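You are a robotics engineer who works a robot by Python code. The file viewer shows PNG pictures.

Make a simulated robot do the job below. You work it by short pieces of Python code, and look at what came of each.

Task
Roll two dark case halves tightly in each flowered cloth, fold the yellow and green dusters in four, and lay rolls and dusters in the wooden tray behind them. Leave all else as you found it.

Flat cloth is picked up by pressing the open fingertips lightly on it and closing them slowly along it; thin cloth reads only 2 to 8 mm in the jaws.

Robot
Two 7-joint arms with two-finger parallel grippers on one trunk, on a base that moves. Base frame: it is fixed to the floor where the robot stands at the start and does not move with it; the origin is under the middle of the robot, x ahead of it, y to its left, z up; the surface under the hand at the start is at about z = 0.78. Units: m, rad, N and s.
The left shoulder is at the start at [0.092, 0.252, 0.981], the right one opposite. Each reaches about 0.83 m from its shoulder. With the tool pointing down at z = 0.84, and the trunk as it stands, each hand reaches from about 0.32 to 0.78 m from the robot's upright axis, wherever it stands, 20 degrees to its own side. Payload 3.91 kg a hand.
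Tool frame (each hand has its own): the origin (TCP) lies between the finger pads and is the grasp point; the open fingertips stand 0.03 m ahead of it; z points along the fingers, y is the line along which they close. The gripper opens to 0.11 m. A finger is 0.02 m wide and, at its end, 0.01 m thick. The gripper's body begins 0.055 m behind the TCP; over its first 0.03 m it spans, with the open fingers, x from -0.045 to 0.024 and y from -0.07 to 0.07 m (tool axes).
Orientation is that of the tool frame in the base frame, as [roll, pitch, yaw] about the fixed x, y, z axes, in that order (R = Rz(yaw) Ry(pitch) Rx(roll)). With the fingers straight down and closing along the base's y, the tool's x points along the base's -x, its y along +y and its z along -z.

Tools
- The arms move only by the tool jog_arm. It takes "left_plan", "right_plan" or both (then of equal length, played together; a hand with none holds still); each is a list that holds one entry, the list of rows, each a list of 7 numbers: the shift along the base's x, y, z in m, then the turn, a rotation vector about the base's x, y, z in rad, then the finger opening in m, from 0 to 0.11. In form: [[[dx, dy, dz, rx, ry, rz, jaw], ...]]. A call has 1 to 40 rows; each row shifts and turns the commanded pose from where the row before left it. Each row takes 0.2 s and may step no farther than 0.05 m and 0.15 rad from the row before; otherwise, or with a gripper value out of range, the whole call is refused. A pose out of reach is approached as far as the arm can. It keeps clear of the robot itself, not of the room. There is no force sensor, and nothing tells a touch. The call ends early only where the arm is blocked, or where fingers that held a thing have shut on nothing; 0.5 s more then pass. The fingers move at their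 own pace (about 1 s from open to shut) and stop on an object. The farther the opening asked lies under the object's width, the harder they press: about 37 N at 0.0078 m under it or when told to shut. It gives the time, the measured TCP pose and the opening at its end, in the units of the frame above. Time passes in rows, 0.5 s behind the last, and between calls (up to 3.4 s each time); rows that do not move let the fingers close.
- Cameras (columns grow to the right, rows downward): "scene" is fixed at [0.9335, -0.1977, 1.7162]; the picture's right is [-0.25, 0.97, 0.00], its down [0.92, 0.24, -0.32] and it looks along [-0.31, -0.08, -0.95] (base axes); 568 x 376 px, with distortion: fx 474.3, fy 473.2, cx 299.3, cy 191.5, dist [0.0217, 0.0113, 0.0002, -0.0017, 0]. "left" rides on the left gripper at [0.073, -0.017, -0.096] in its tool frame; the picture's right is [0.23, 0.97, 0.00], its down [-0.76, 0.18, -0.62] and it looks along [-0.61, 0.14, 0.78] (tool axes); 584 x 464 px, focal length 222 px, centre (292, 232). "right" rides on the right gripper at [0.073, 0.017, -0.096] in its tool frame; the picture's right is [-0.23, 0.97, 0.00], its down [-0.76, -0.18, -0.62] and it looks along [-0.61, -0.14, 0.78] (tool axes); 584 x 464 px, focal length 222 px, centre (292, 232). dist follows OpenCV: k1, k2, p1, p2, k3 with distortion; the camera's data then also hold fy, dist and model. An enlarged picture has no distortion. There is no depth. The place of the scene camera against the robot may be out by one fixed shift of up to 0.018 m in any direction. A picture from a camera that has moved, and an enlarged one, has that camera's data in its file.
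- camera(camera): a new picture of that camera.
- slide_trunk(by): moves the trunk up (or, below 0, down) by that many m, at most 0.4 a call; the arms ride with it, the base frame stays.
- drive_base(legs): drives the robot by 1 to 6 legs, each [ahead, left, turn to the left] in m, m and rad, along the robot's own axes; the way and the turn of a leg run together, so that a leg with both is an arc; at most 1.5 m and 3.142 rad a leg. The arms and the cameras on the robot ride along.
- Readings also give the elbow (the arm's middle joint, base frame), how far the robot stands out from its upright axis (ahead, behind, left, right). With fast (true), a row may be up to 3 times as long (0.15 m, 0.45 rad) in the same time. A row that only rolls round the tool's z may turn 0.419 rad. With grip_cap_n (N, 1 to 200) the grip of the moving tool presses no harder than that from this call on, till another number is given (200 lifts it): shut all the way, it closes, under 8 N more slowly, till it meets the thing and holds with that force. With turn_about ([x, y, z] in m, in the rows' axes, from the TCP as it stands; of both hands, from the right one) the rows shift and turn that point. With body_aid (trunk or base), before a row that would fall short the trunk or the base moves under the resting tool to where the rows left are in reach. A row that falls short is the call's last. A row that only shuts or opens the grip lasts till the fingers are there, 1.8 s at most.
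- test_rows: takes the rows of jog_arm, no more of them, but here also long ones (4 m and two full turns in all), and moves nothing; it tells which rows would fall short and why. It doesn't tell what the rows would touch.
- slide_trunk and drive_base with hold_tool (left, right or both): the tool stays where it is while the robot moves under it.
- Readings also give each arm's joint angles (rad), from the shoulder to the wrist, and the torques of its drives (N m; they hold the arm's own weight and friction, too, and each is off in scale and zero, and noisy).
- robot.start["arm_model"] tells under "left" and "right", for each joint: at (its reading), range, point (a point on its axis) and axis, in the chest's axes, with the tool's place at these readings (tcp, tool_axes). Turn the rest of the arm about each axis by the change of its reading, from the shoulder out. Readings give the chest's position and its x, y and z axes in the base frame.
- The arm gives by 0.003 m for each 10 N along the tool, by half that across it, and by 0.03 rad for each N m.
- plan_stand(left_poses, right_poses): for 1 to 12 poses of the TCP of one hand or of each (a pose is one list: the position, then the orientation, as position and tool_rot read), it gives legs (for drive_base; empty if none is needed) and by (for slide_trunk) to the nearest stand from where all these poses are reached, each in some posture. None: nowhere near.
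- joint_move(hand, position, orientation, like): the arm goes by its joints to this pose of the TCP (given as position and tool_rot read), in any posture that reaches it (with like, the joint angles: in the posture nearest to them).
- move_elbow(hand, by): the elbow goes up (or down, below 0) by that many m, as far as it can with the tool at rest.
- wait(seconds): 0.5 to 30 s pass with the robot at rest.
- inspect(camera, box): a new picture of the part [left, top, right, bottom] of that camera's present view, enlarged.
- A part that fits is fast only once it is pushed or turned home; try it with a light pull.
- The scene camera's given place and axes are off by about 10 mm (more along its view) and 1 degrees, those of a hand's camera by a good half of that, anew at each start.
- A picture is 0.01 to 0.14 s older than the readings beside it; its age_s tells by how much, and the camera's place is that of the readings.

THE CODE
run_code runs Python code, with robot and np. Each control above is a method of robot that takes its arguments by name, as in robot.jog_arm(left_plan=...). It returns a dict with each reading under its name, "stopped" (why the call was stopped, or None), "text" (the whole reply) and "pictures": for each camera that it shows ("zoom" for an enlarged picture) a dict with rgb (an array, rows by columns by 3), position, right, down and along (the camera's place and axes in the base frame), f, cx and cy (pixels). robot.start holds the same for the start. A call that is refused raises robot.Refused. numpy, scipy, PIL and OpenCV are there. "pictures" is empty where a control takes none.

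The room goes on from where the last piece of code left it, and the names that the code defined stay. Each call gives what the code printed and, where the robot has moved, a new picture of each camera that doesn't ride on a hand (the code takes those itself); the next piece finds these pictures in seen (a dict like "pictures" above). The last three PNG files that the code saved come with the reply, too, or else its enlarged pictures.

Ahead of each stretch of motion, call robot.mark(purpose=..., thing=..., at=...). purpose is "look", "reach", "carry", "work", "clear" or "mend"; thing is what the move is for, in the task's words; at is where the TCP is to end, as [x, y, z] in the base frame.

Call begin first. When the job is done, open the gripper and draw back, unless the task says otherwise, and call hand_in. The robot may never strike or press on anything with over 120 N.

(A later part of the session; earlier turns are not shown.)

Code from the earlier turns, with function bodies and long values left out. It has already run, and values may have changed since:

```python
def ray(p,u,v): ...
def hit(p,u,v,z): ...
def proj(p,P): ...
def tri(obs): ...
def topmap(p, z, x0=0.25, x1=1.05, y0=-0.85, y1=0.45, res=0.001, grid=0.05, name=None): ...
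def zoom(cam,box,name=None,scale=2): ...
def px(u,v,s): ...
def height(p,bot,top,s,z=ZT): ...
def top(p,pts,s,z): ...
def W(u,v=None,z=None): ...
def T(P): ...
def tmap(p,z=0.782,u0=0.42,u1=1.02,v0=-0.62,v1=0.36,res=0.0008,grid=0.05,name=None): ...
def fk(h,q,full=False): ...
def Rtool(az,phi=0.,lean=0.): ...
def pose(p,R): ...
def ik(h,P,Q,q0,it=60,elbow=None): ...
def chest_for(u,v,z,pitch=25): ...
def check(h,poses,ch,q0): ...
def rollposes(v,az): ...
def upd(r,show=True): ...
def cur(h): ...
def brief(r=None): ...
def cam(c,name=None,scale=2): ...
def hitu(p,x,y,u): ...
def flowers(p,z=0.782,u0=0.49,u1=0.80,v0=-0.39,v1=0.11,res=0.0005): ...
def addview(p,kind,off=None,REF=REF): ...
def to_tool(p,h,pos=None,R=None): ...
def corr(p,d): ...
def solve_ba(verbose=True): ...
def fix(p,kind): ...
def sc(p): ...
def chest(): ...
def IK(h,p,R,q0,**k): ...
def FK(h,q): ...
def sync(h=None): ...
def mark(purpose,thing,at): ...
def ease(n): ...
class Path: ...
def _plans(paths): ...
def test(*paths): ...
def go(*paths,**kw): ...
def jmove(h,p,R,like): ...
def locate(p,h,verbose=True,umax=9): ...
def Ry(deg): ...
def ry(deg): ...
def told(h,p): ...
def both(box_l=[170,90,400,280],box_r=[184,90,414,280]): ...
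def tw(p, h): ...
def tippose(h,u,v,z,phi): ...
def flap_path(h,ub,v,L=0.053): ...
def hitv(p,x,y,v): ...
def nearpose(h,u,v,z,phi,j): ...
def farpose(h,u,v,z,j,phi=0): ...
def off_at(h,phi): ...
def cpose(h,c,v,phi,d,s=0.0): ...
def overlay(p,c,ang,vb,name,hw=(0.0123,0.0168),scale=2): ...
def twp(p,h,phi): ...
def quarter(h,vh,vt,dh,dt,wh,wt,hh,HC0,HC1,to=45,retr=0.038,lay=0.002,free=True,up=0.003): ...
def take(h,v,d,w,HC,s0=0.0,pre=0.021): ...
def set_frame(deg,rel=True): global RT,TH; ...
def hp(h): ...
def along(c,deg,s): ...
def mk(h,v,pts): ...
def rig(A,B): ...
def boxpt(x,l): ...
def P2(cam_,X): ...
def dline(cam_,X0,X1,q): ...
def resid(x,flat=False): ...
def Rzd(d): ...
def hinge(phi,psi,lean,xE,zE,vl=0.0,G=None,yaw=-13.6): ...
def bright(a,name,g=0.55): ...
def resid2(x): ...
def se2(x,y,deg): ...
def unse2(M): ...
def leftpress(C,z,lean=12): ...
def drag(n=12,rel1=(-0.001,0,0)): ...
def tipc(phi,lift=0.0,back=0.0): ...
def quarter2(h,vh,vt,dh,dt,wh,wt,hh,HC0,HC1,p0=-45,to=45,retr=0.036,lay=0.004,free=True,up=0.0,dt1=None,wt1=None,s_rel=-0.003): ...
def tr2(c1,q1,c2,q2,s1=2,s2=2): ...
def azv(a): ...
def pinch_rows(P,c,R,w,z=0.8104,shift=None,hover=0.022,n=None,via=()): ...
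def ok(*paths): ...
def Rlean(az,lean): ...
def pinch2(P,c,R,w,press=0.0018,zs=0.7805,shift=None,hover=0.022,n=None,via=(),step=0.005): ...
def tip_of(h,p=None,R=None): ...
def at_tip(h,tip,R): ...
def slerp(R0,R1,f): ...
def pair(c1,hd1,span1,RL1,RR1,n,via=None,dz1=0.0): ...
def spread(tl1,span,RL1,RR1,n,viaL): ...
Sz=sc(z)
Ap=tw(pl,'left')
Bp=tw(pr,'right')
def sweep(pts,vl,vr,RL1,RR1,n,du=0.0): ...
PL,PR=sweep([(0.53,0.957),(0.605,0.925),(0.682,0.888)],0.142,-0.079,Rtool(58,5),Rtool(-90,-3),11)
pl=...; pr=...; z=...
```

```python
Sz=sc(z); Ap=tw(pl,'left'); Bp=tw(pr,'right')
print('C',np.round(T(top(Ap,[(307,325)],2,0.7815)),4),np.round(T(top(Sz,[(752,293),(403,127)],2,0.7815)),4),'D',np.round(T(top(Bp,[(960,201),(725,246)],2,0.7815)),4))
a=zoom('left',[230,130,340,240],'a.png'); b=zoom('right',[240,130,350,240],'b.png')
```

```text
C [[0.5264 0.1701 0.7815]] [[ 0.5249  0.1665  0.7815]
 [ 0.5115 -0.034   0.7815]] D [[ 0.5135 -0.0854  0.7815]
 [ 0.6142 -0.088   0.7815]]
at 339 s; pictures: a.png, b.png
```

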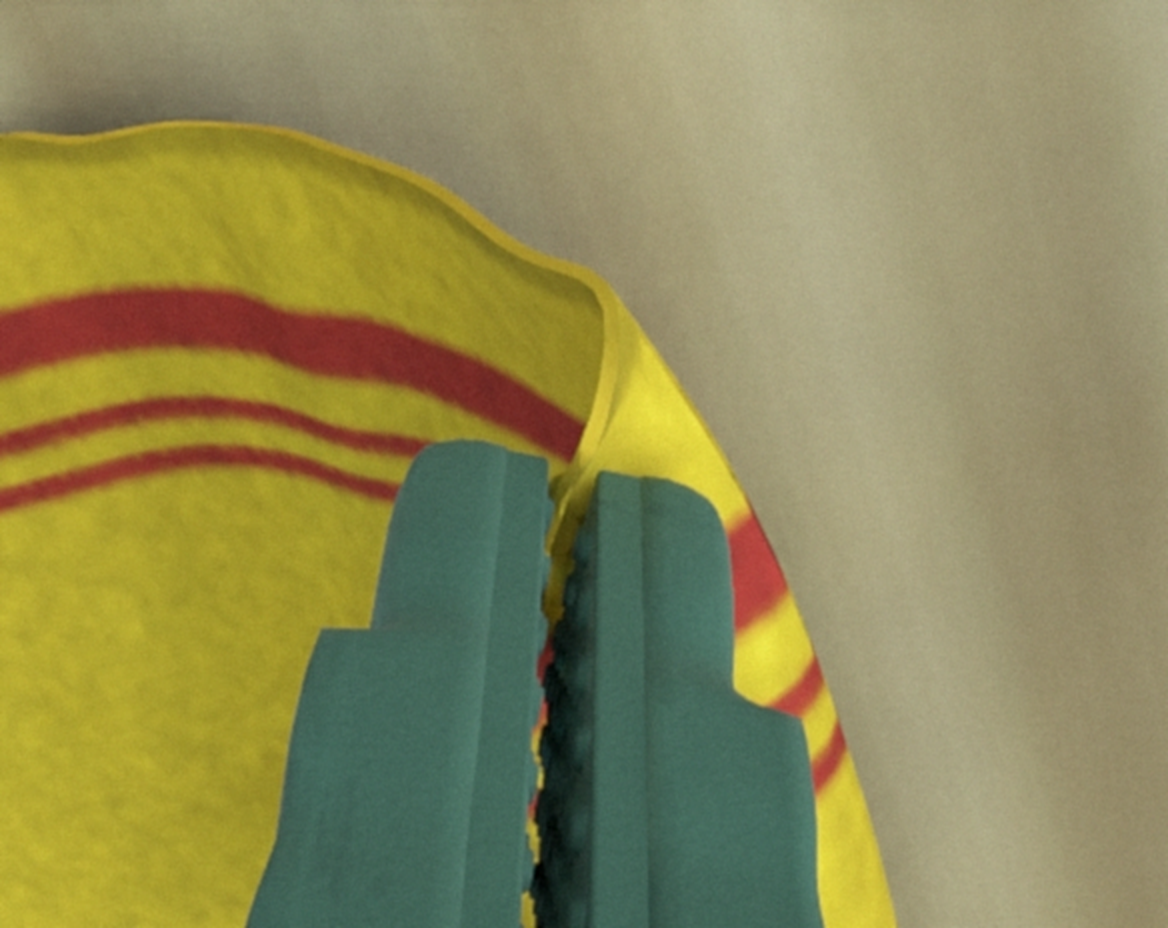

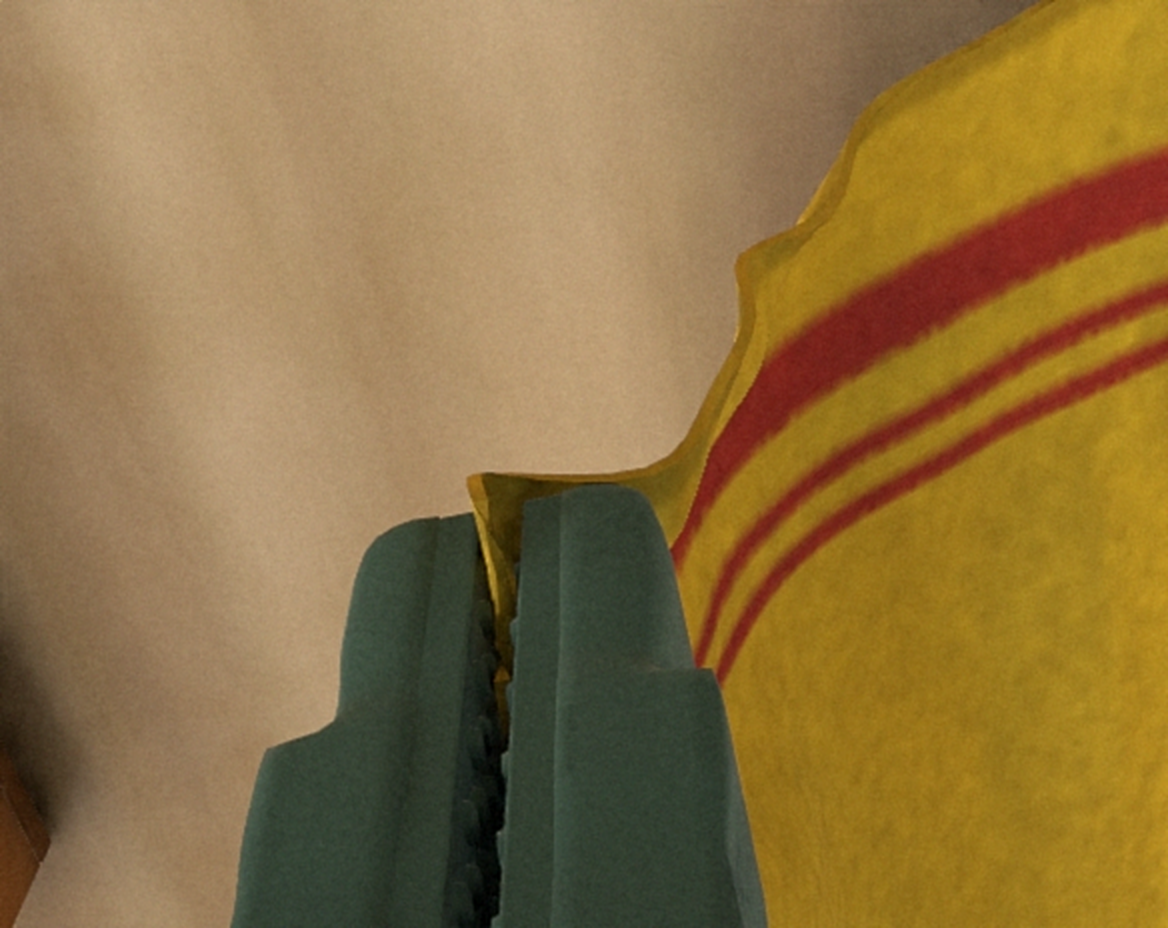

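```python
for fl in (-35,-28,-20):
    PL,PR=sweep([(0.640,0.884),(0.597,0.861),(0.562,0.829),(0.541,0.797)],0.147,-0.074,Rtool(58,fl),Rtool(-93,-35),11,du=0.008)
    if ok(PL,PR): break
print(fl)
mark('work','yellow duster',PR.p)
r=go(PL,PR)
z=zoom('scene',[340,120,520,270],'z.png'); a=zoom('left',[170,90,420,290],'a.png'); b=zoom('right',[160,90,410,290],'b.png')
```

```text
-35
  dev right [-0.0009  0.0014  0.    ] 0.004
t 341.7 stopped None
  left [0.5308 0.1457 0.8217] z [ 0.57  0.   -0.82] x [0.43 0.85 0.31] jaw 0.0022 q [ 1.68  1.19 -2.17  2.43  0.12 -1.16 -0.39]
  right [ 0.5155 -0.069   0.8204] z [ 0.57  0.   -0.82] x [-0.04 -1.   -0.03] jaw 0.002 q [ 1.57 -0.06 -1.95  1.9   0.55 -1.7   0.57]
at 342 s; pictures: scene, z.png, a.png, b.png
```

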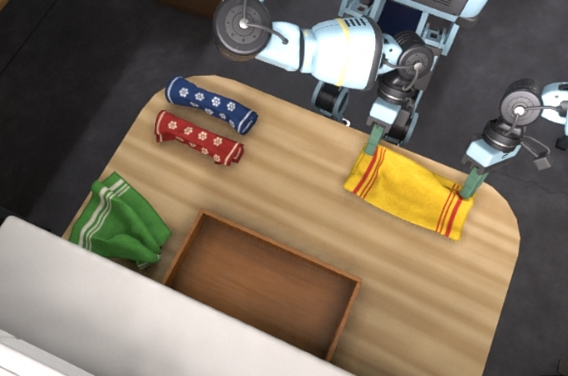

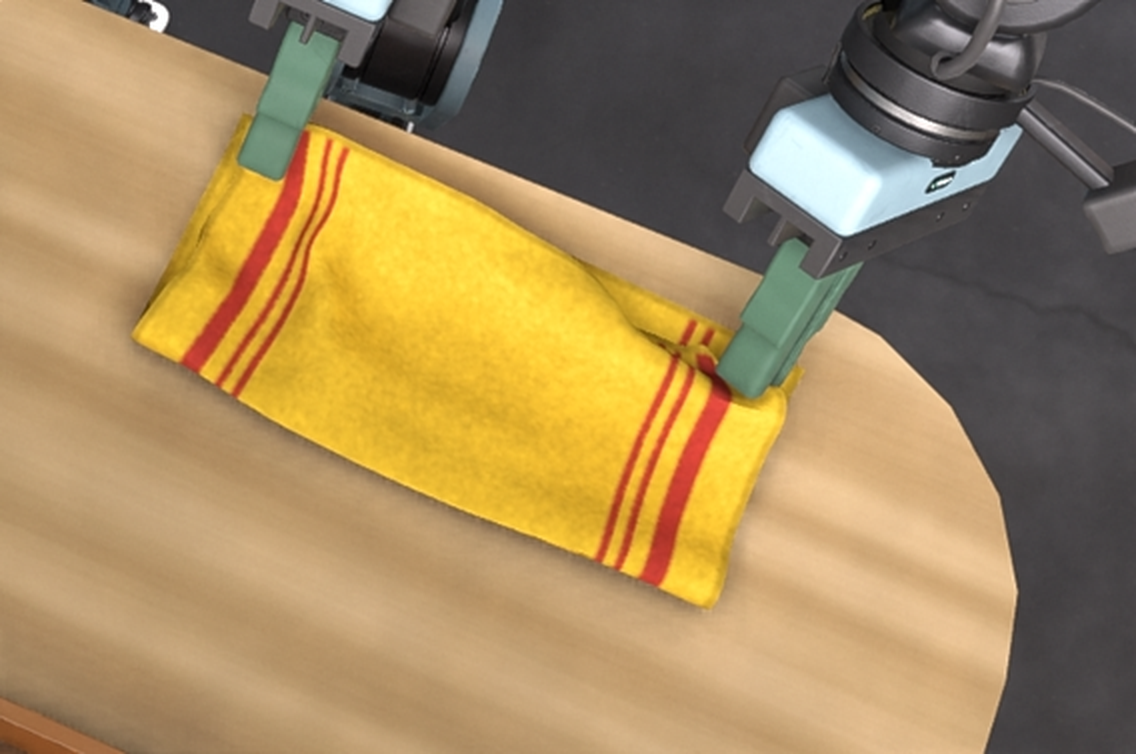

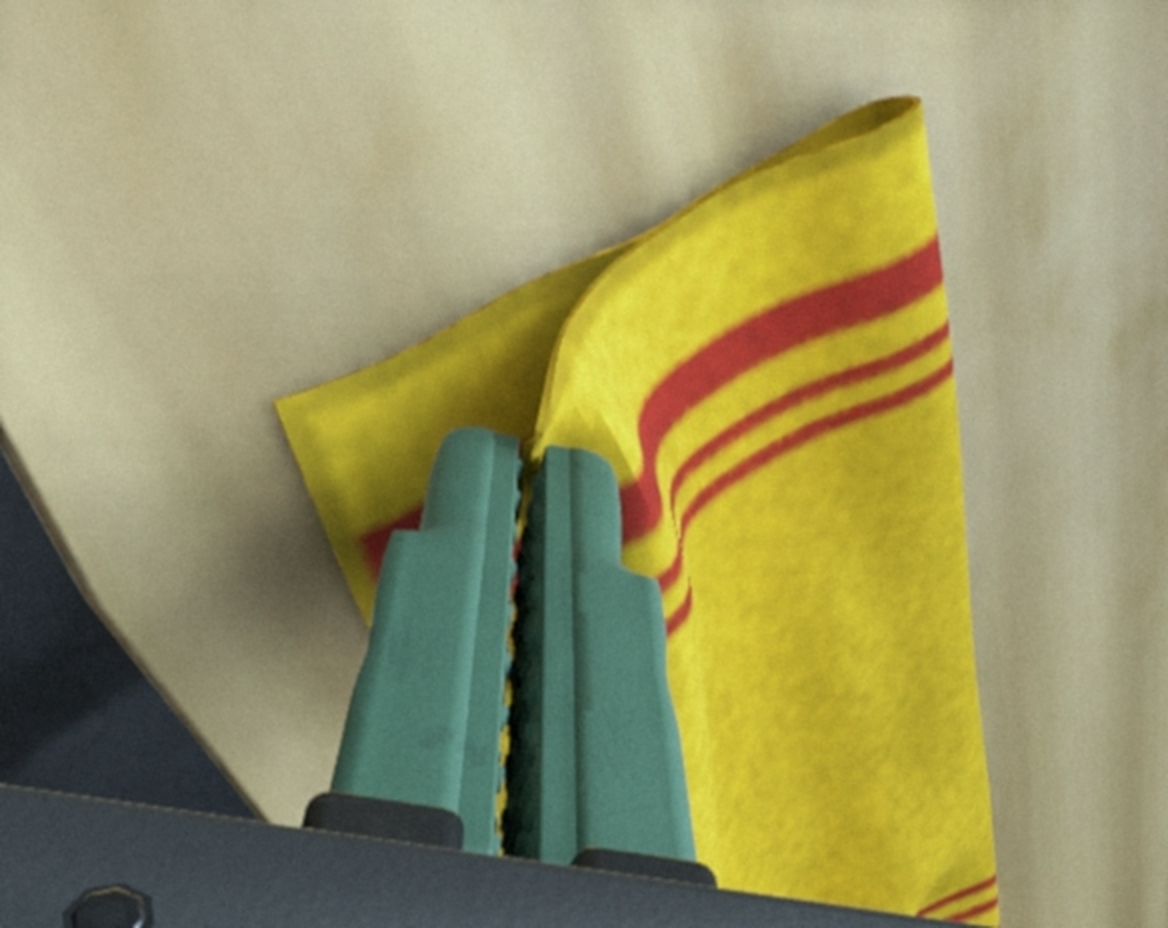

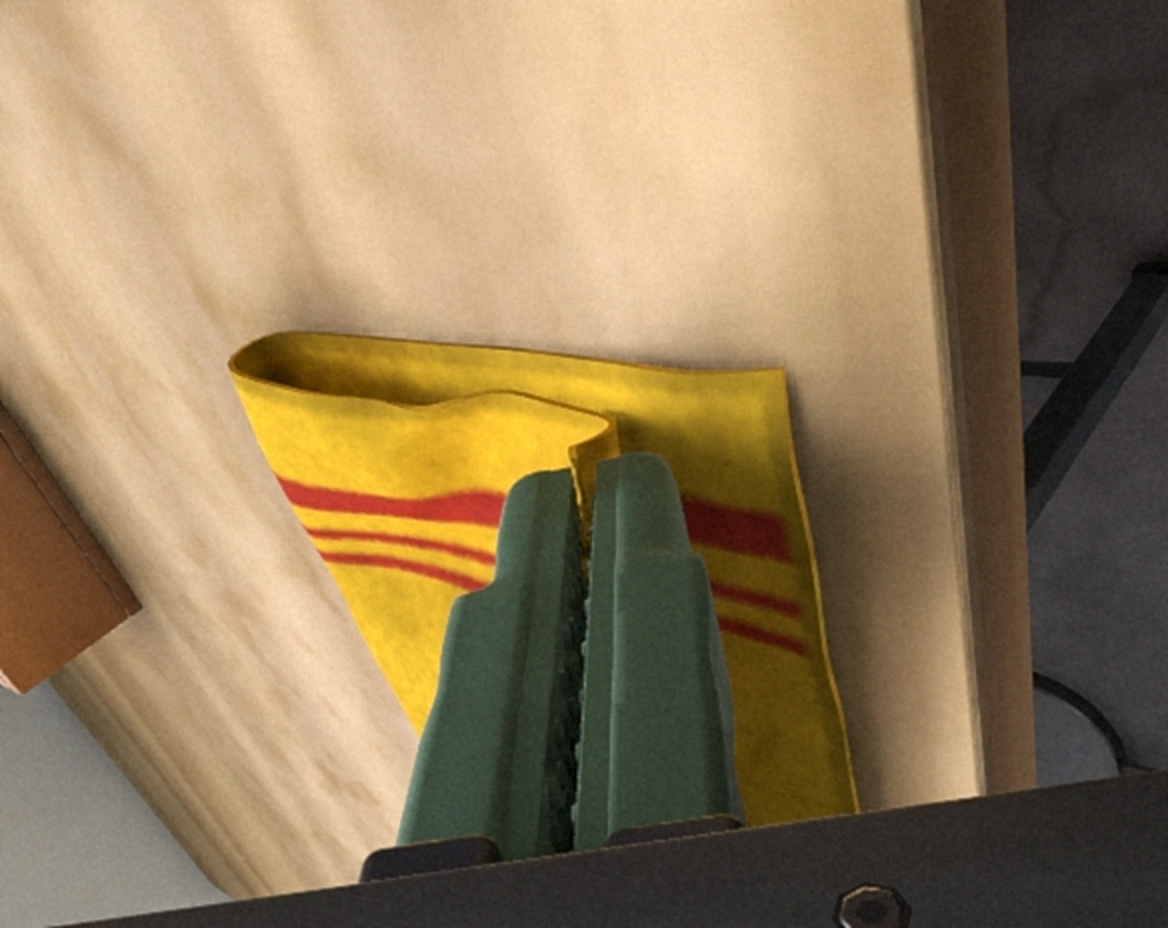

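```python
Sz=sc(z); A=twp(a,'left',-35); B=tw(b,'right')
print('fold L',tr2(A,(920,98),Sz,(711,608)),'fold R',tr2(B,(229,365),Sz,(132,335)))
print('C',np.round(T(top(A,[(274,402)],2,0.7815)),4),np.round(T(top(Sz,[(803,372)],2,0.7815)),4),'D',np.round(T(top(B,[(783,368)],2,0.7815)),4),np.round(T(top(Sz,[(244,115)],2,0.7815)),4))
print(tip_of('left'),tip_of('right'))
```

```text
fold L (array([0.6394, 0.1632, 0.7905]), [0.0016, 0.0016]) fold R (array([ 0.627 , -0.0912,  0.7914]), [0.0005, 0.0005])
C [[0.5243 0.1724 0.7815]] [[0.5249 0.1678 0.7815]] D [[ 0.5111 -0.0885  0.7815]] [[ 0.5117 -0.0862  0.7815]]
[0.545 0.147 0.797] [ 0.537 -0.074  0.797]
at 342 s; pictures: none, as the robot has not moved
```

```python
PL,PR=Path('left'),Path('right')
for P in (PL,PR):
    p0=P.p.copy(); P.jaw(0.014).jaw(0.016)
    P.add(p0+[-0.008,0,0.001],j=0.017).add(p0+[-0.020,0,0.005],j=0.02).add(p0+[-0.032,0,0.016],j=0.024).add(p0+[-0.036,0,0.036],j=0.028)
PL.to(told('left',(0.545,0.10,0.905)),Rtool(100,-12),j=0.036,via=[PL.p+[-0.002,0,0.03]],n=7)
PR.to(told('right',(0.57,-0.25,0.93)),Rtool(-90,-10),j=0.036,via=[PR.p+[0,-0.02,0.05]],n=7)
if ok(PL,PR):
    mark('clear','yellow duster',PL.p)
    r=go(PL,PR)
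    z=zoom('scene',[330,120,510,270],'z.png'); pl=cam('left','l.png'); pr=cam('right','r.png')
```

```text
step too long left 0.020396078054371148 0.15076281157901897
at 342 s; pictures: none, as the robot has not moved
```

```python
PL,PR=Path('left'),Path('right')
for P in (PL,PR):
    p0=P.p.copy(); P.jaw(0.014).jaw(0.016)
    P.add(p0+[-0.008,0,0.001],j=0.017).add(p0+[-0.020,0,0.005],j=0.02).add(p0+[-0.032,0,0.016],j=0.024).add(p0+[-0.036,0,0.036],j=0.028)
PL.to(told('left',(0.545,-0.055,0.89)),Rtool(165,-3),j=0.038,via=[PL.p+[0.01,0,0.06],(0.55,0.02,0.92)])
PR.to(told('right',(0.60,-0.33,0.94)),Rtool(-90,-5),j=0.036,via=[PR.p+[0,-0.03,0.07]],n=10)
if ok(PL,PR):
    mark('clear','yellow duster',PL.p)
    r=go(PL,PR)
    z=zoom('scene',[330,120,510,270],'z.png'); pl=cam('left','l.png')
```

```text
left hand would fall short: row 5, 6, 7, 8, 9, 10 (row 5: joint 4 at its end (1 is at the shoulder); short by 0.009 m and 0.0 rad; the last pose is in reach with the trunk moved by -0.05 m; with body_aid the robot looks for a place from which the rows are in reach)
at 342 s; pictures: scene
```

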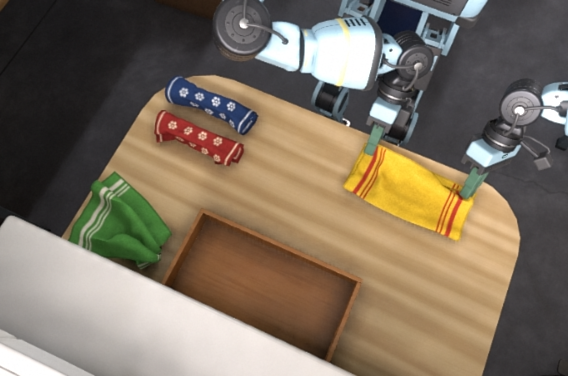

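```python
PL,PR=Path('left'),Path('right')
for P,az,phs in ((PL,58,(-34,-31,-26,-20)),(PR,-93,(-35,-35,-33,-30))):
    t0=tip_of(P.h); P.jaw(0.014).jaw(0.016)
    for d_,j,ph in zip(([-0.008,0,0.001],[-0.020,0,0.005],[-0.031,0,0.016],[-0.035,0,0.036]),(0.017,0.02,0.024,0.028),phs):
        P.add(*at_tip(P.h,t0+d_,Rtool(az,ph)),j=j)
PL.to(told('left',(0.545,-0.055,0.89)),Rtool(165,-3),j=0.038,via=[PL.p+[0.025,0,0.05],(0.55,0.02,0.92)])
PR.to(told('right',(0.60,-0.33,0.94)),Rtool(-90,-5),j=0.036,via=[PR.p+[0,-0.03,0.07]],n=10)
if ok(PL,PR):
    mark('clear','yellow duster',PL.p)
    r=go(PL,PR)
    z=zoom('scene',[330,120,510,270],'z.png'); pl=cam('left','l.png')
```

```text
left hand would fall short: row 6 (row 6: joint 4 at its end (1 is at the shoulder); short by 0.02 m and 0.087 rad; the last pose is in reach with the trunk moved by -0.05 m; with body_aid the robot looks for a place from which the rows are in reach)
at 342 s; pictures: scene
```

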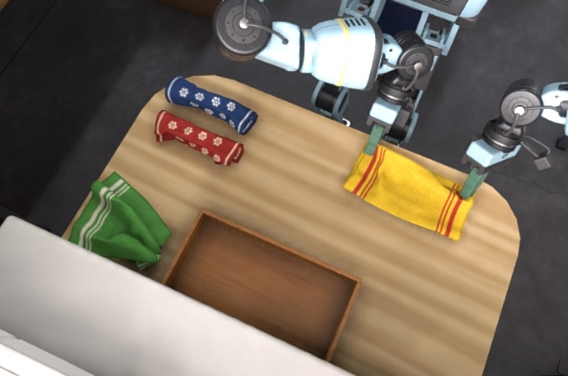

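```python
PL,PR=Path('left'),Path('right')
for P,az,phs in ((PL,58,(-32,-25,-17,-9)),(PR,-93,(-35,-35,-33,-30))):
    t0=tip_of(P.h); P.jaw(0.014).jaw(0.016)
    for d_,j,ph in zip(([-0.008,0,0.001],[-0.020,0,0.005],[-0.030,0,0.015],[-0.033,0,0.034]),(0.017,0.02,0.024,0.028),phs):
        P.add(*at_tip(P.h,t0+d_,Rtool(az,ph)),j=j)
PL.to(told('left',(0.545,-0.055,0.89)),Rtool(165,-3),j=0.038,via=[PL.p+[0.025,0,0.04],(0.55,0.02,0.91)])
PR.to(told('right',(0.60,-0.33,0.94)),Rtool(-90,-5),j=0.036,via=[PR.p+[0,-0.03,0.07]],n=10)
if ok(PL,PR):
    mark('clear','yellow duster',PL.p)
    r=go(PL,PR)
    z=zoom('scene',[330,120,510,270],'z.png'); pl=cam('left','l.png')
```

```text
t 347.1 stopped None
  left [ 0.5469 -0.057   0.8901] z [ 0.05  0.01 -1.  ] x [-0.96  0.26 -0.05] jaw 0.0372 q [ 1.79  0.51 -1.73  2.13  1.26 -1.46  1.4 ]
  right [ 0.5956 -0.3258  0.9391] z [ 0.09  0.   -1.  ] x [ 0. -1. -0.] jaw 0.034 q [ 1.83  0.82 -1.6   2.14  1.35 -1.49 -0.24]
at 347 s; pictures: scene, z.png, l.png
```

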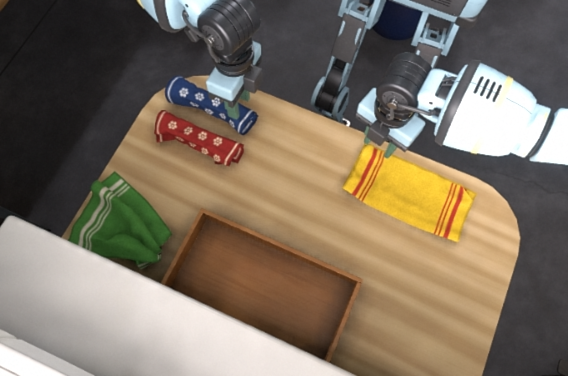

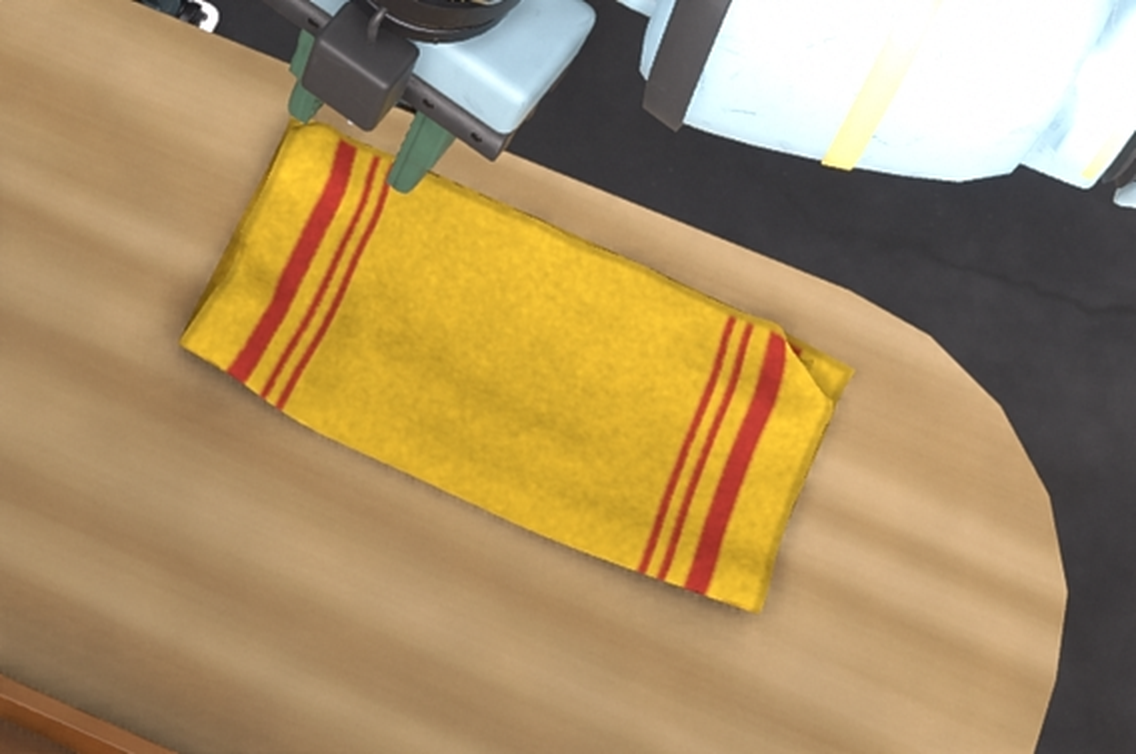

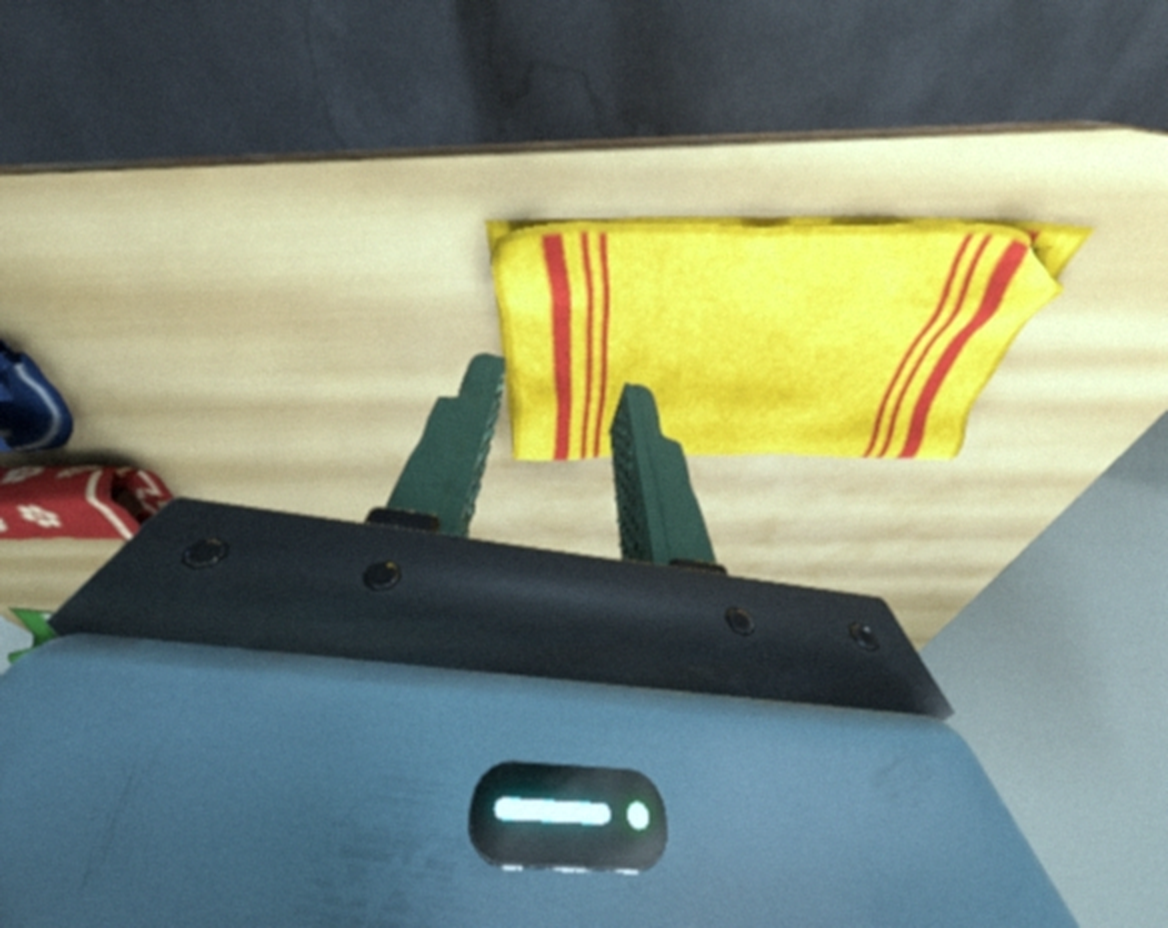

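```python
Sz=sc(z); Ap=tw(pl,'left')
print(np.round(T(top(Sz,[(290,122),(853,371),(762,611),(180,343),(235,235)],2,0.783)),4))
print(np.round(T(top(Ap,[(487,221),(1091,229),(503,340)],2,0.782)),4))
cP=np.array([0.568,-0.0895+0.0135,0])
PL=pinch2(Path('left'),cP,Rtool(178),0.033,press=0.0022,zs=0.7815,n=3,hover=0.02,shift=(0,0.006,0))
if ok(PL):
    mark('reach','yellow duster',PL.p)
    r=go(PL,grip_cap_n=14)
    a=zoom('left',[170,60,420,280],'a.png'); z=zoom('scene',[330,120,510,270],'z.png')
```

```text
[[ 0.5162 -0.0866  0.783 ]
 [ 0.5252  0.1673  0.783 ]
 [ 0.6373  0.1641  0.783 ]
 [ 0.6278 -0.0916  0.783 ]
 [ 0.5739 -0.0887  0.783 ]]
[[ 0.5112 -0.0852  0.782 ]
 [ 0.5237  0.1675  0.782 ]
 [ 0.5634 -0.0868  0.782 ]]
  dev left [0.0012 0.0006 0.0022] 0.005
t 351.2 stopped None
  left [ 0.5715 -0.0705  0.8141] z [ 0.01  0.   -1.  ] x [-1.    0.04 -0.  ] jaw 0.0057 q [ 1.65  0.44 -1.77  1.89  1.19 -1.36  1.49]
  right [ 0.5954 -0.3256  0.9392] z [ 0.09  0.   -1.  ] x [ 0. -1. -0.] jaw 0.034 q [ 1.83  0.82 -1.6   2.14  1.35 -1.49 -0.24]
at 351 s; pictures: scene, a.png, z.png
```

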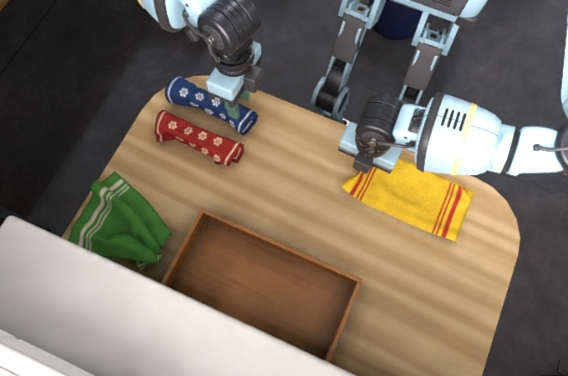

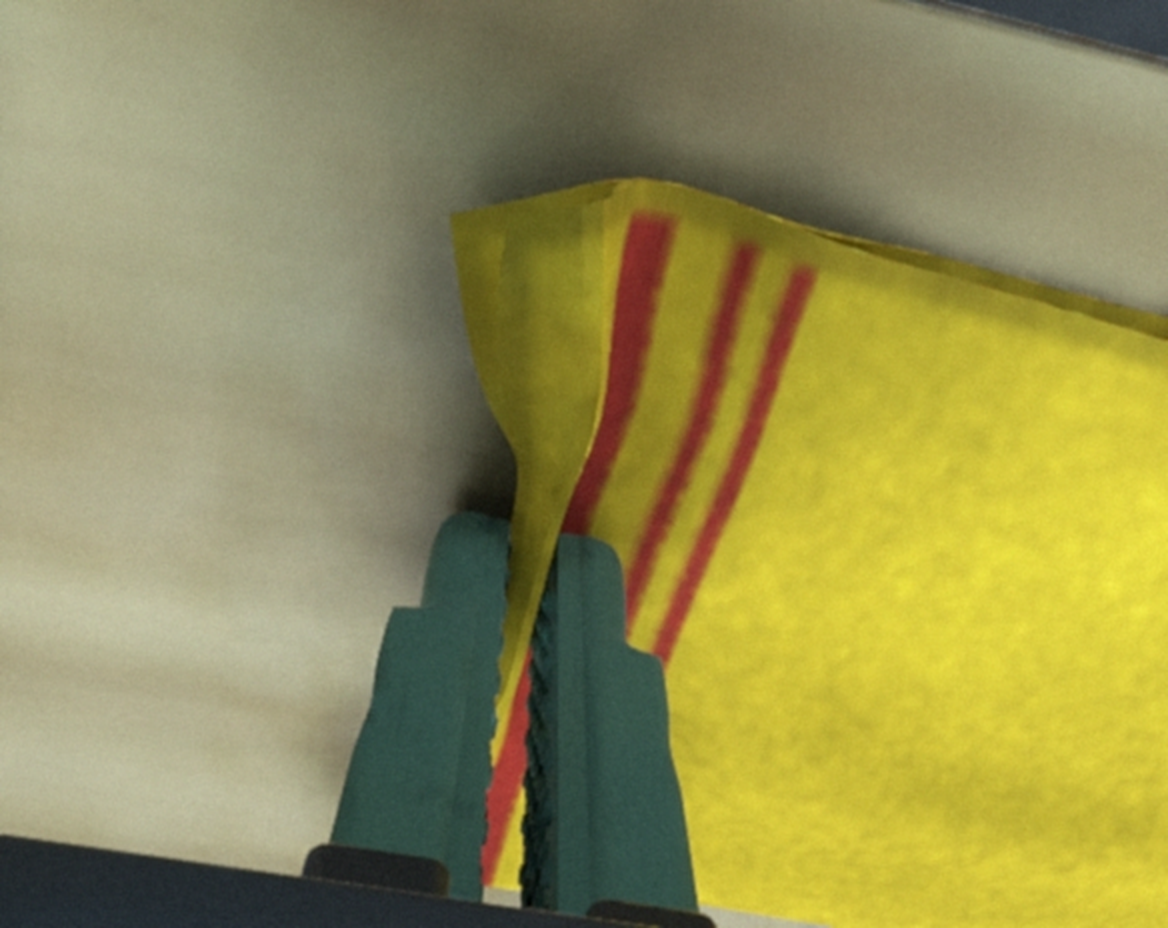

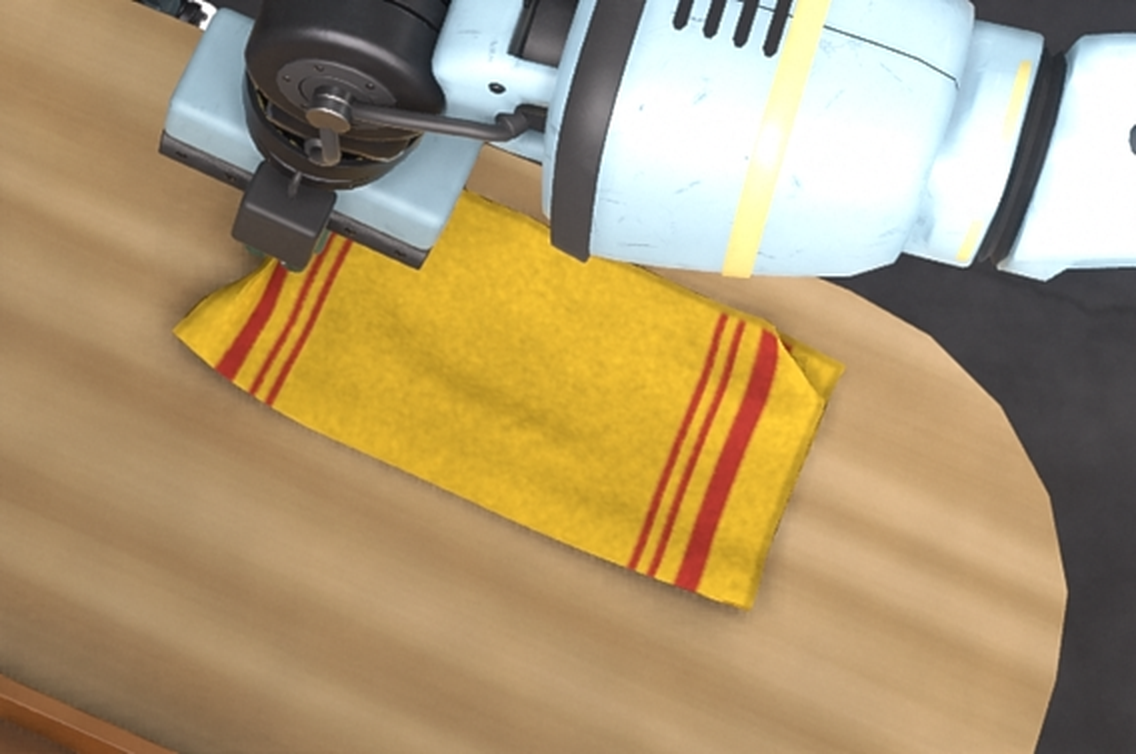

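```python
from scipy.interpolate import CubicSpline
def curve(h,pts,R1,n,rs=(0,1),P=None):
    P=Path(h) if P is None else P; X=np.array([tip_of(h,P.p,P.R)]+[np.array(x,float) for x in pts]); R0=P.R
    s=np.r_[0,np.cumsum(np.linalg.norm(np.diff(X,axis=0),axis=1))]; cs=CubicSpline(s,X,bc_type='natural')
    for f in ease(n): P.add(*at_tip(h,cs(f*s[-1]),slerp(R0,R1,np.clip((f-rs[0])/(rs[1]-rs[0]),0,1))))
    return P
PL=curve('left',[(0.568,-0.062,0.81),(0.569,-0.04,0.845),(0.571,-0.005,0.872),(0.573,0.04,0.882),(0.576,0.085,0.868),(0.578,0.120,0.838),(0.579,0.138,0.812)],Rtool(178,0,36),15,rs=(0.3,1))
if ok(PL):
    mark('work','yellow duster',PL.p)
    r=go(PL)
    a=zoom('left',[150,30,430,280],'a.png'); z=zoom('scene',[370,140,510,270],'z.png')
```

```text
t 354.7 stopped None
  left [0.5822 0.1552 0.8367] z [ 0.   -0.58 -0.81] x [-1.    0.03 -0.02] jaw 0.0055 q [ 1.48  1.26 -1.59  1.88  1.92 -0.85  0.29]
  right [ 0.5956 -0.3256  0.9393] z [ 0.09  0.   -1.  ] x [ 0. -1. -0.] jaw 0.034 q [ 1.83  0.82 -1.6   2.14  1.35 -1.49 -0.24]
at 355 s; pictures: scene, a.png, z.png
```

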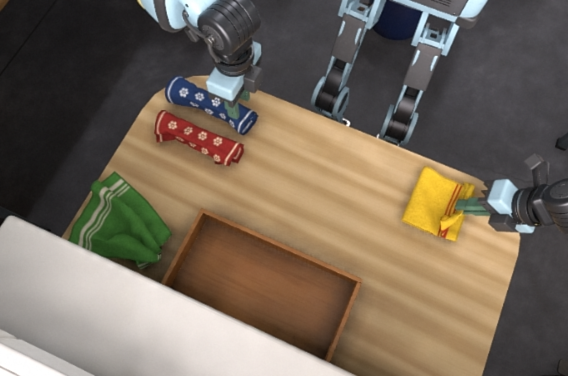

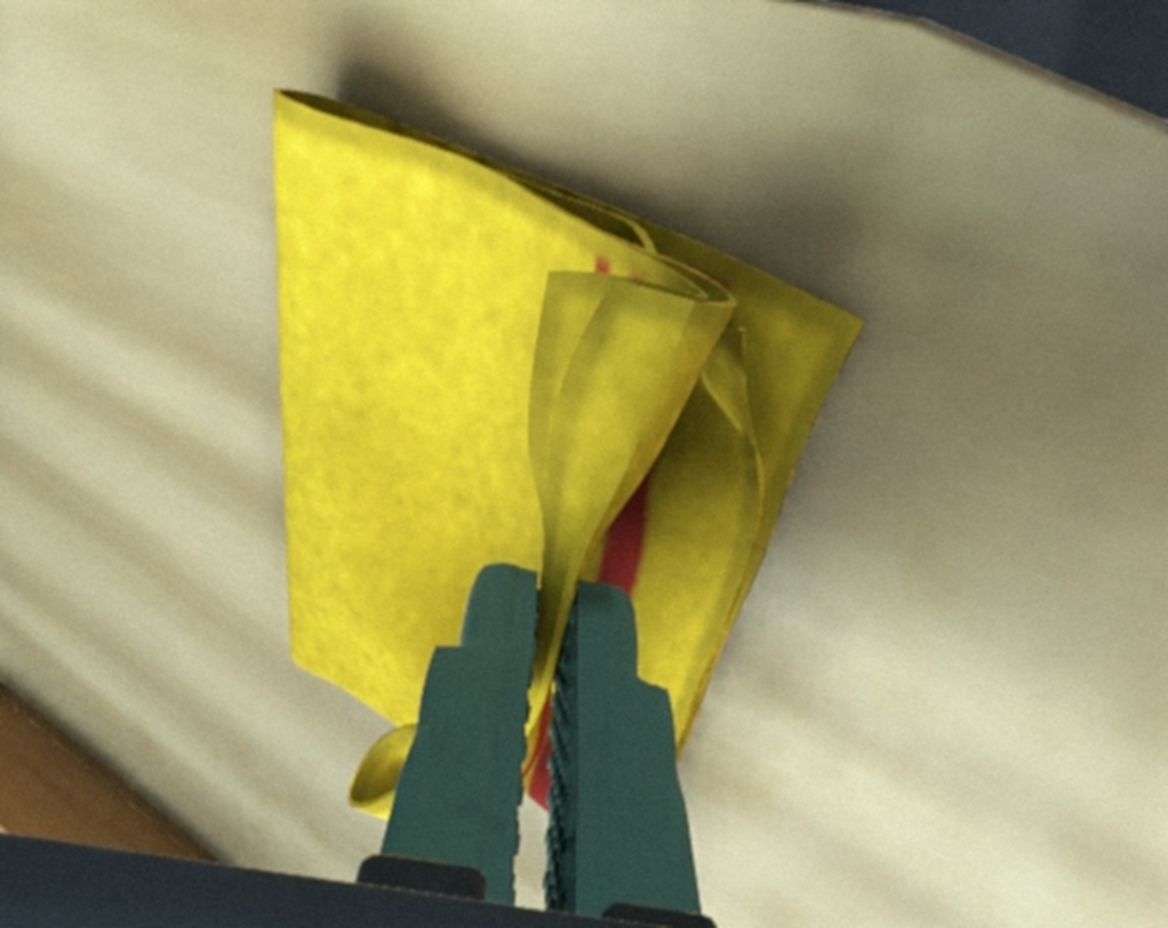

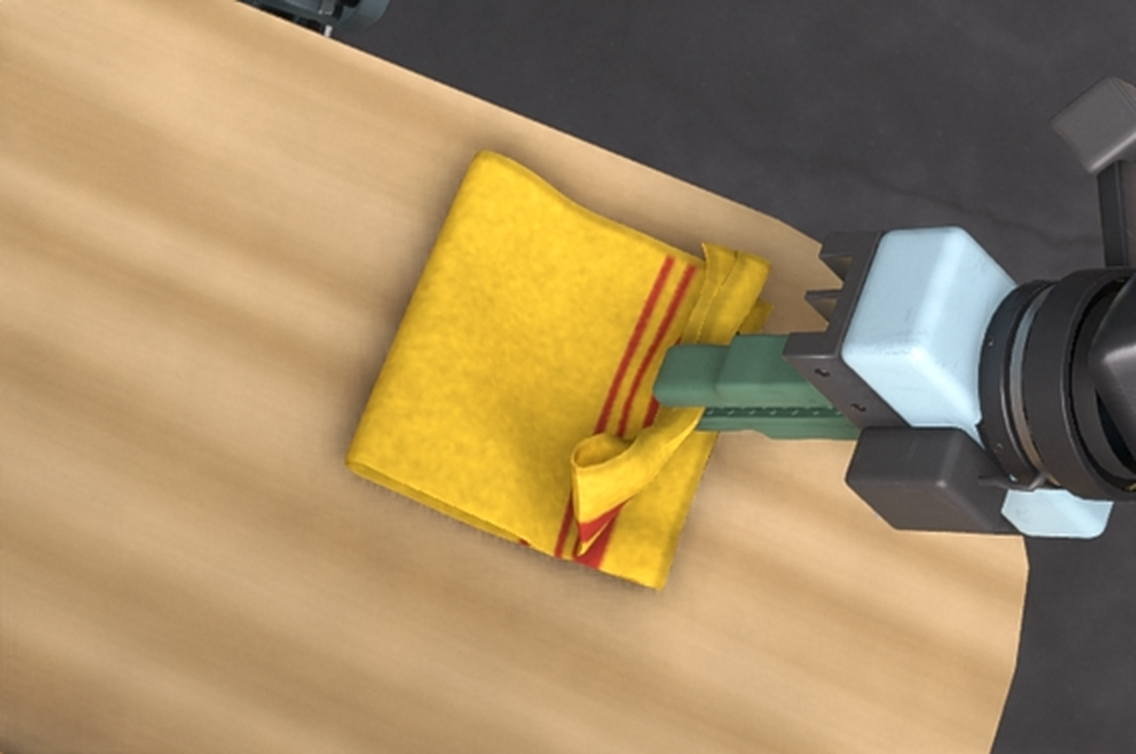

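```python
Sz=sc(z); A=tw(a,'left')
print('fold near',tr2(A,(274,90),Sz,(482,152)),'fold far',tr2(A,(293,662),Sz,(347,463)))
print('bottom corners',np.round(T(top(Sz,[(773,305),(660,589)],2,0.783)),4),np.round(T(top(A,[(864,321)],2,0.782)),4))
print('near crease',tr2(A,(735,300),Sz,(769,264)),'near tip',tr2(A,(549,272),Sz,(703,243)),'far tip',tr2(A,(350,800),Sz,(575,460)))
```

```text
fold near (array([0.5167, 0.0478, 0.7941]), [0.0006, 0.0006]) fold far (array([0.6457, 0.044 , 0.7931]), [0.0013, 0.0013])
bottom corners [[0.5237 0.1638 0.783 ]
 [0.6394 0.1589 0.783 ]] [[0.5247 0.1654 0.782 ]]
near crease (array([0.5222, 0.1537, 0.8065]), [0.0019, 0.0019]) near tip (array([0.5261, 0.1281, 0.8122]), [0.0008, 0.0008]) far tip (array([0.6273, 0.1098, 0.8326]), [0.0021, 0.0021])
at 355 s; pictures: none, as the robot has not moved
```

```python
PL=Path('left')
PL.add(*at_tip('left',(0.580,0.142,0.804),Rtool(178,0,36))).add(*at_tip('left',(0.580,0.143,0.799),Rtool(178,0,34)))
def outer(v,z,lean,j,u=0.582,az=178,h='left'):
    """place the right-hand-side finger's inner tip edge"""
    R=Rtool(az,0,lean); a_=np.radians(lean); c=np.array([u,v+j/2*np.cos(a_),z-j/2*np.sin(a_)]); return (*at_tip(h,c,R),j)
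for s_ in [(0.138,0.802,30,0.012),(0.133,0.801,23,0.022),(0.130,0.797,15,0.030),(0.131,0.793,8,0.034),(0.137,0.7912,3,0.034),(0.148,0.7905,0,0.034),(0.160,0.790,0,0.034),(0.172,0.7895,0,0.034),(0.184,0.791,0,0.034)]: PL.add(*outer(*s_))
PL.to(told('left',(0.575,0.19,0.90)),Rtool(170,0,0),j=0.036,via=[PL.p+[0,0.015,0.02]],n=5)
if ok(PL):
    mark('clear','yellow duster',PL.p)
    r=go(PL)
    a=zoom('left',[40,60,340,290],'a.png'); z=zoom('scene',[380,140,500,260],'z.png')
```

```text
t 358.3 stopped None
  left [0.5775 0.1888 0.9001] z [-0.  0. -1.] x [-0.98  0.18  0.  ] jaw 0.0367 q [ 1.78  1.21 -1.66  2.11  1.38 -1.39  0.75]
  right [ 0.5955 -0.3257  0.9386] z [ 0.09  0.   -1.  ] x [ 0. -1. -0.] jaw 0.034 q [ 1.83  0.82 -1.6   2.14  1.35 -1.49 -0.25]
at 358 s; pictures: scene, a.png, z.png
```

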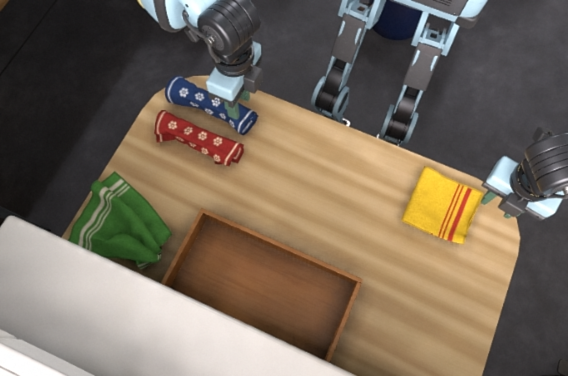

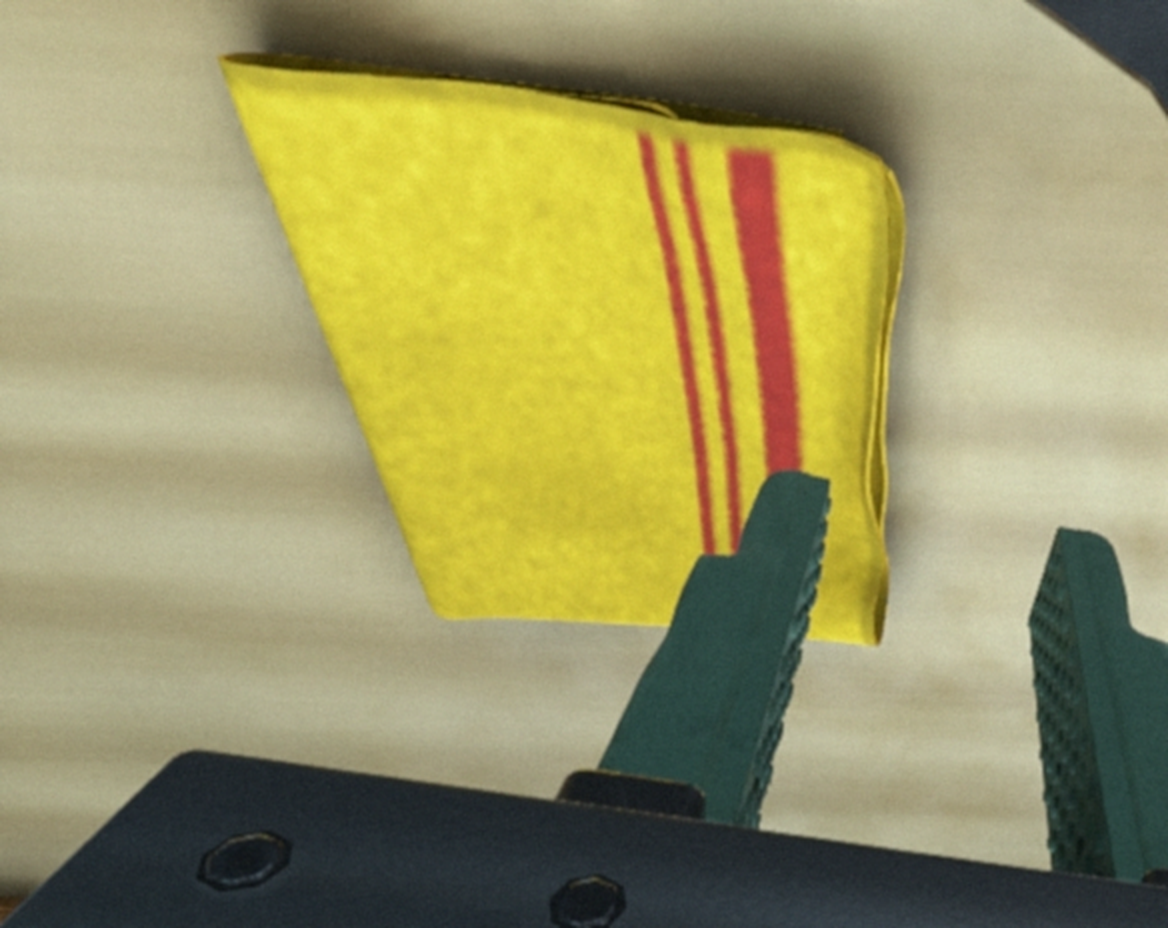

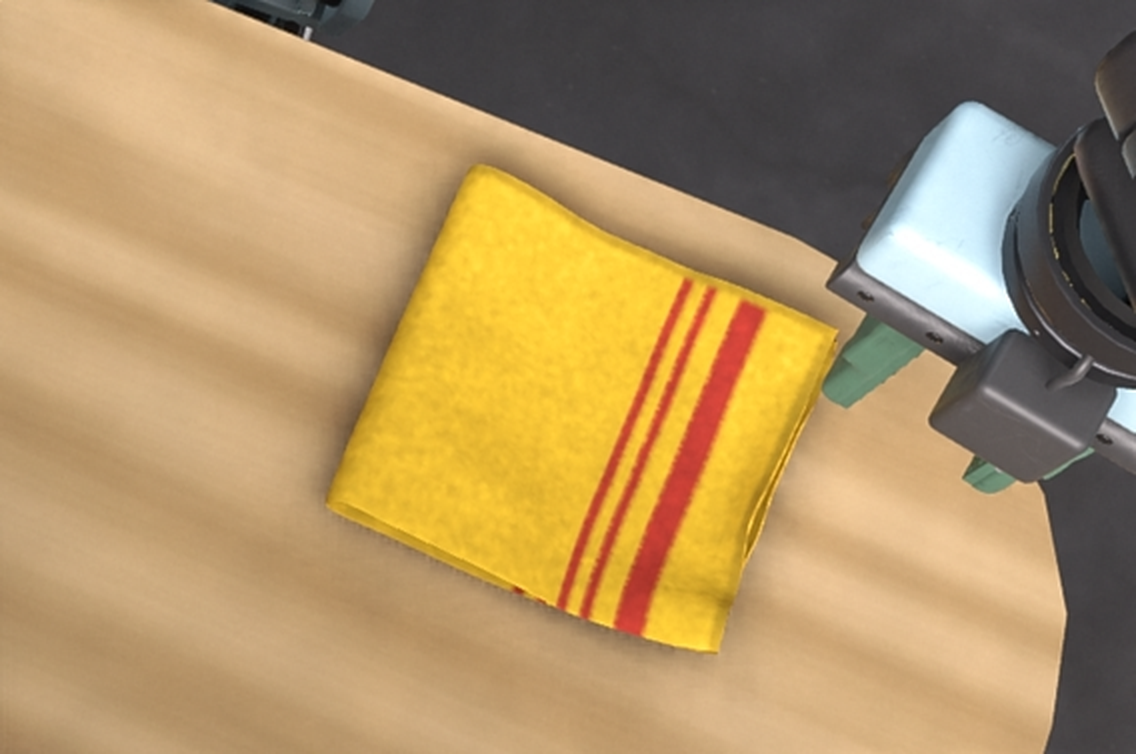

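```python
Sz=sc(z); YC=T(top(Sz,[(480,165),(838,330),(718,653),(327,505)],2,0.79)); print('yellow',np.round(YC,4))
zg=zoom('scene',[55,160,195,285]); G=sc(zg)
print('green',np.round(T(top(G,[(505,68),(424,132),(845,447),(700,255),(230,485)],2,0.782)),4))
PR=Path('right').to(told('right',(0.775,-0.522,0.872)),Rlean(-178,3),j=0.034,via=[(0.69,-0.47,0.95)])
PL=Path('left').to(told('left',(0.58,0.07,0.93)),Rlean(110,20),j=0.045,n=len(PR.pts))
if ok(PL,PR):
    mark('reach','green duster',PR.p)
    r=go(PL,PR)
    b=zoom('right',[150,100,450,290],'b.png'); B=tw(b,'right')
```

```text
yellow [[0.5135 0.0499 0.79  ]
 [0.5203 0.1767 0.79  ]
 [0.6398 0.1736 0.79  ]
 [0.6449 0.0435 0.79  ]]
green [[ 0.7866 -0.5386  0.782 ]
 [ 0.8183 -0.5518  0.782 ]
 [ 0.8569 -0.366   0.782 ]
 [ 0.8183 -0.4432  0.782 ]
 [ 0.9511 -0.5451  0.782 ]]
t 361.9 stopped None
  left [0.5827 0.0685 0.93  ] z [ 0.12 -0.32 -0.94] x [-0.32  0.88 -0.34] jaw 0.0456 q [ 1.78  1.1  -1.62  2.22  1.41 -1.11 -0.09]
  right [ 0.7707 -0.5175  0.8711] z [ 0.06  0.   -1.  ] x [-1.   -0.03 -0.06] jaw 0.034 q [ 1.7   0.81 -1.52  1.22  1.43 -1.34  0.38]
at 362 s; pictures: scene, b.png
```

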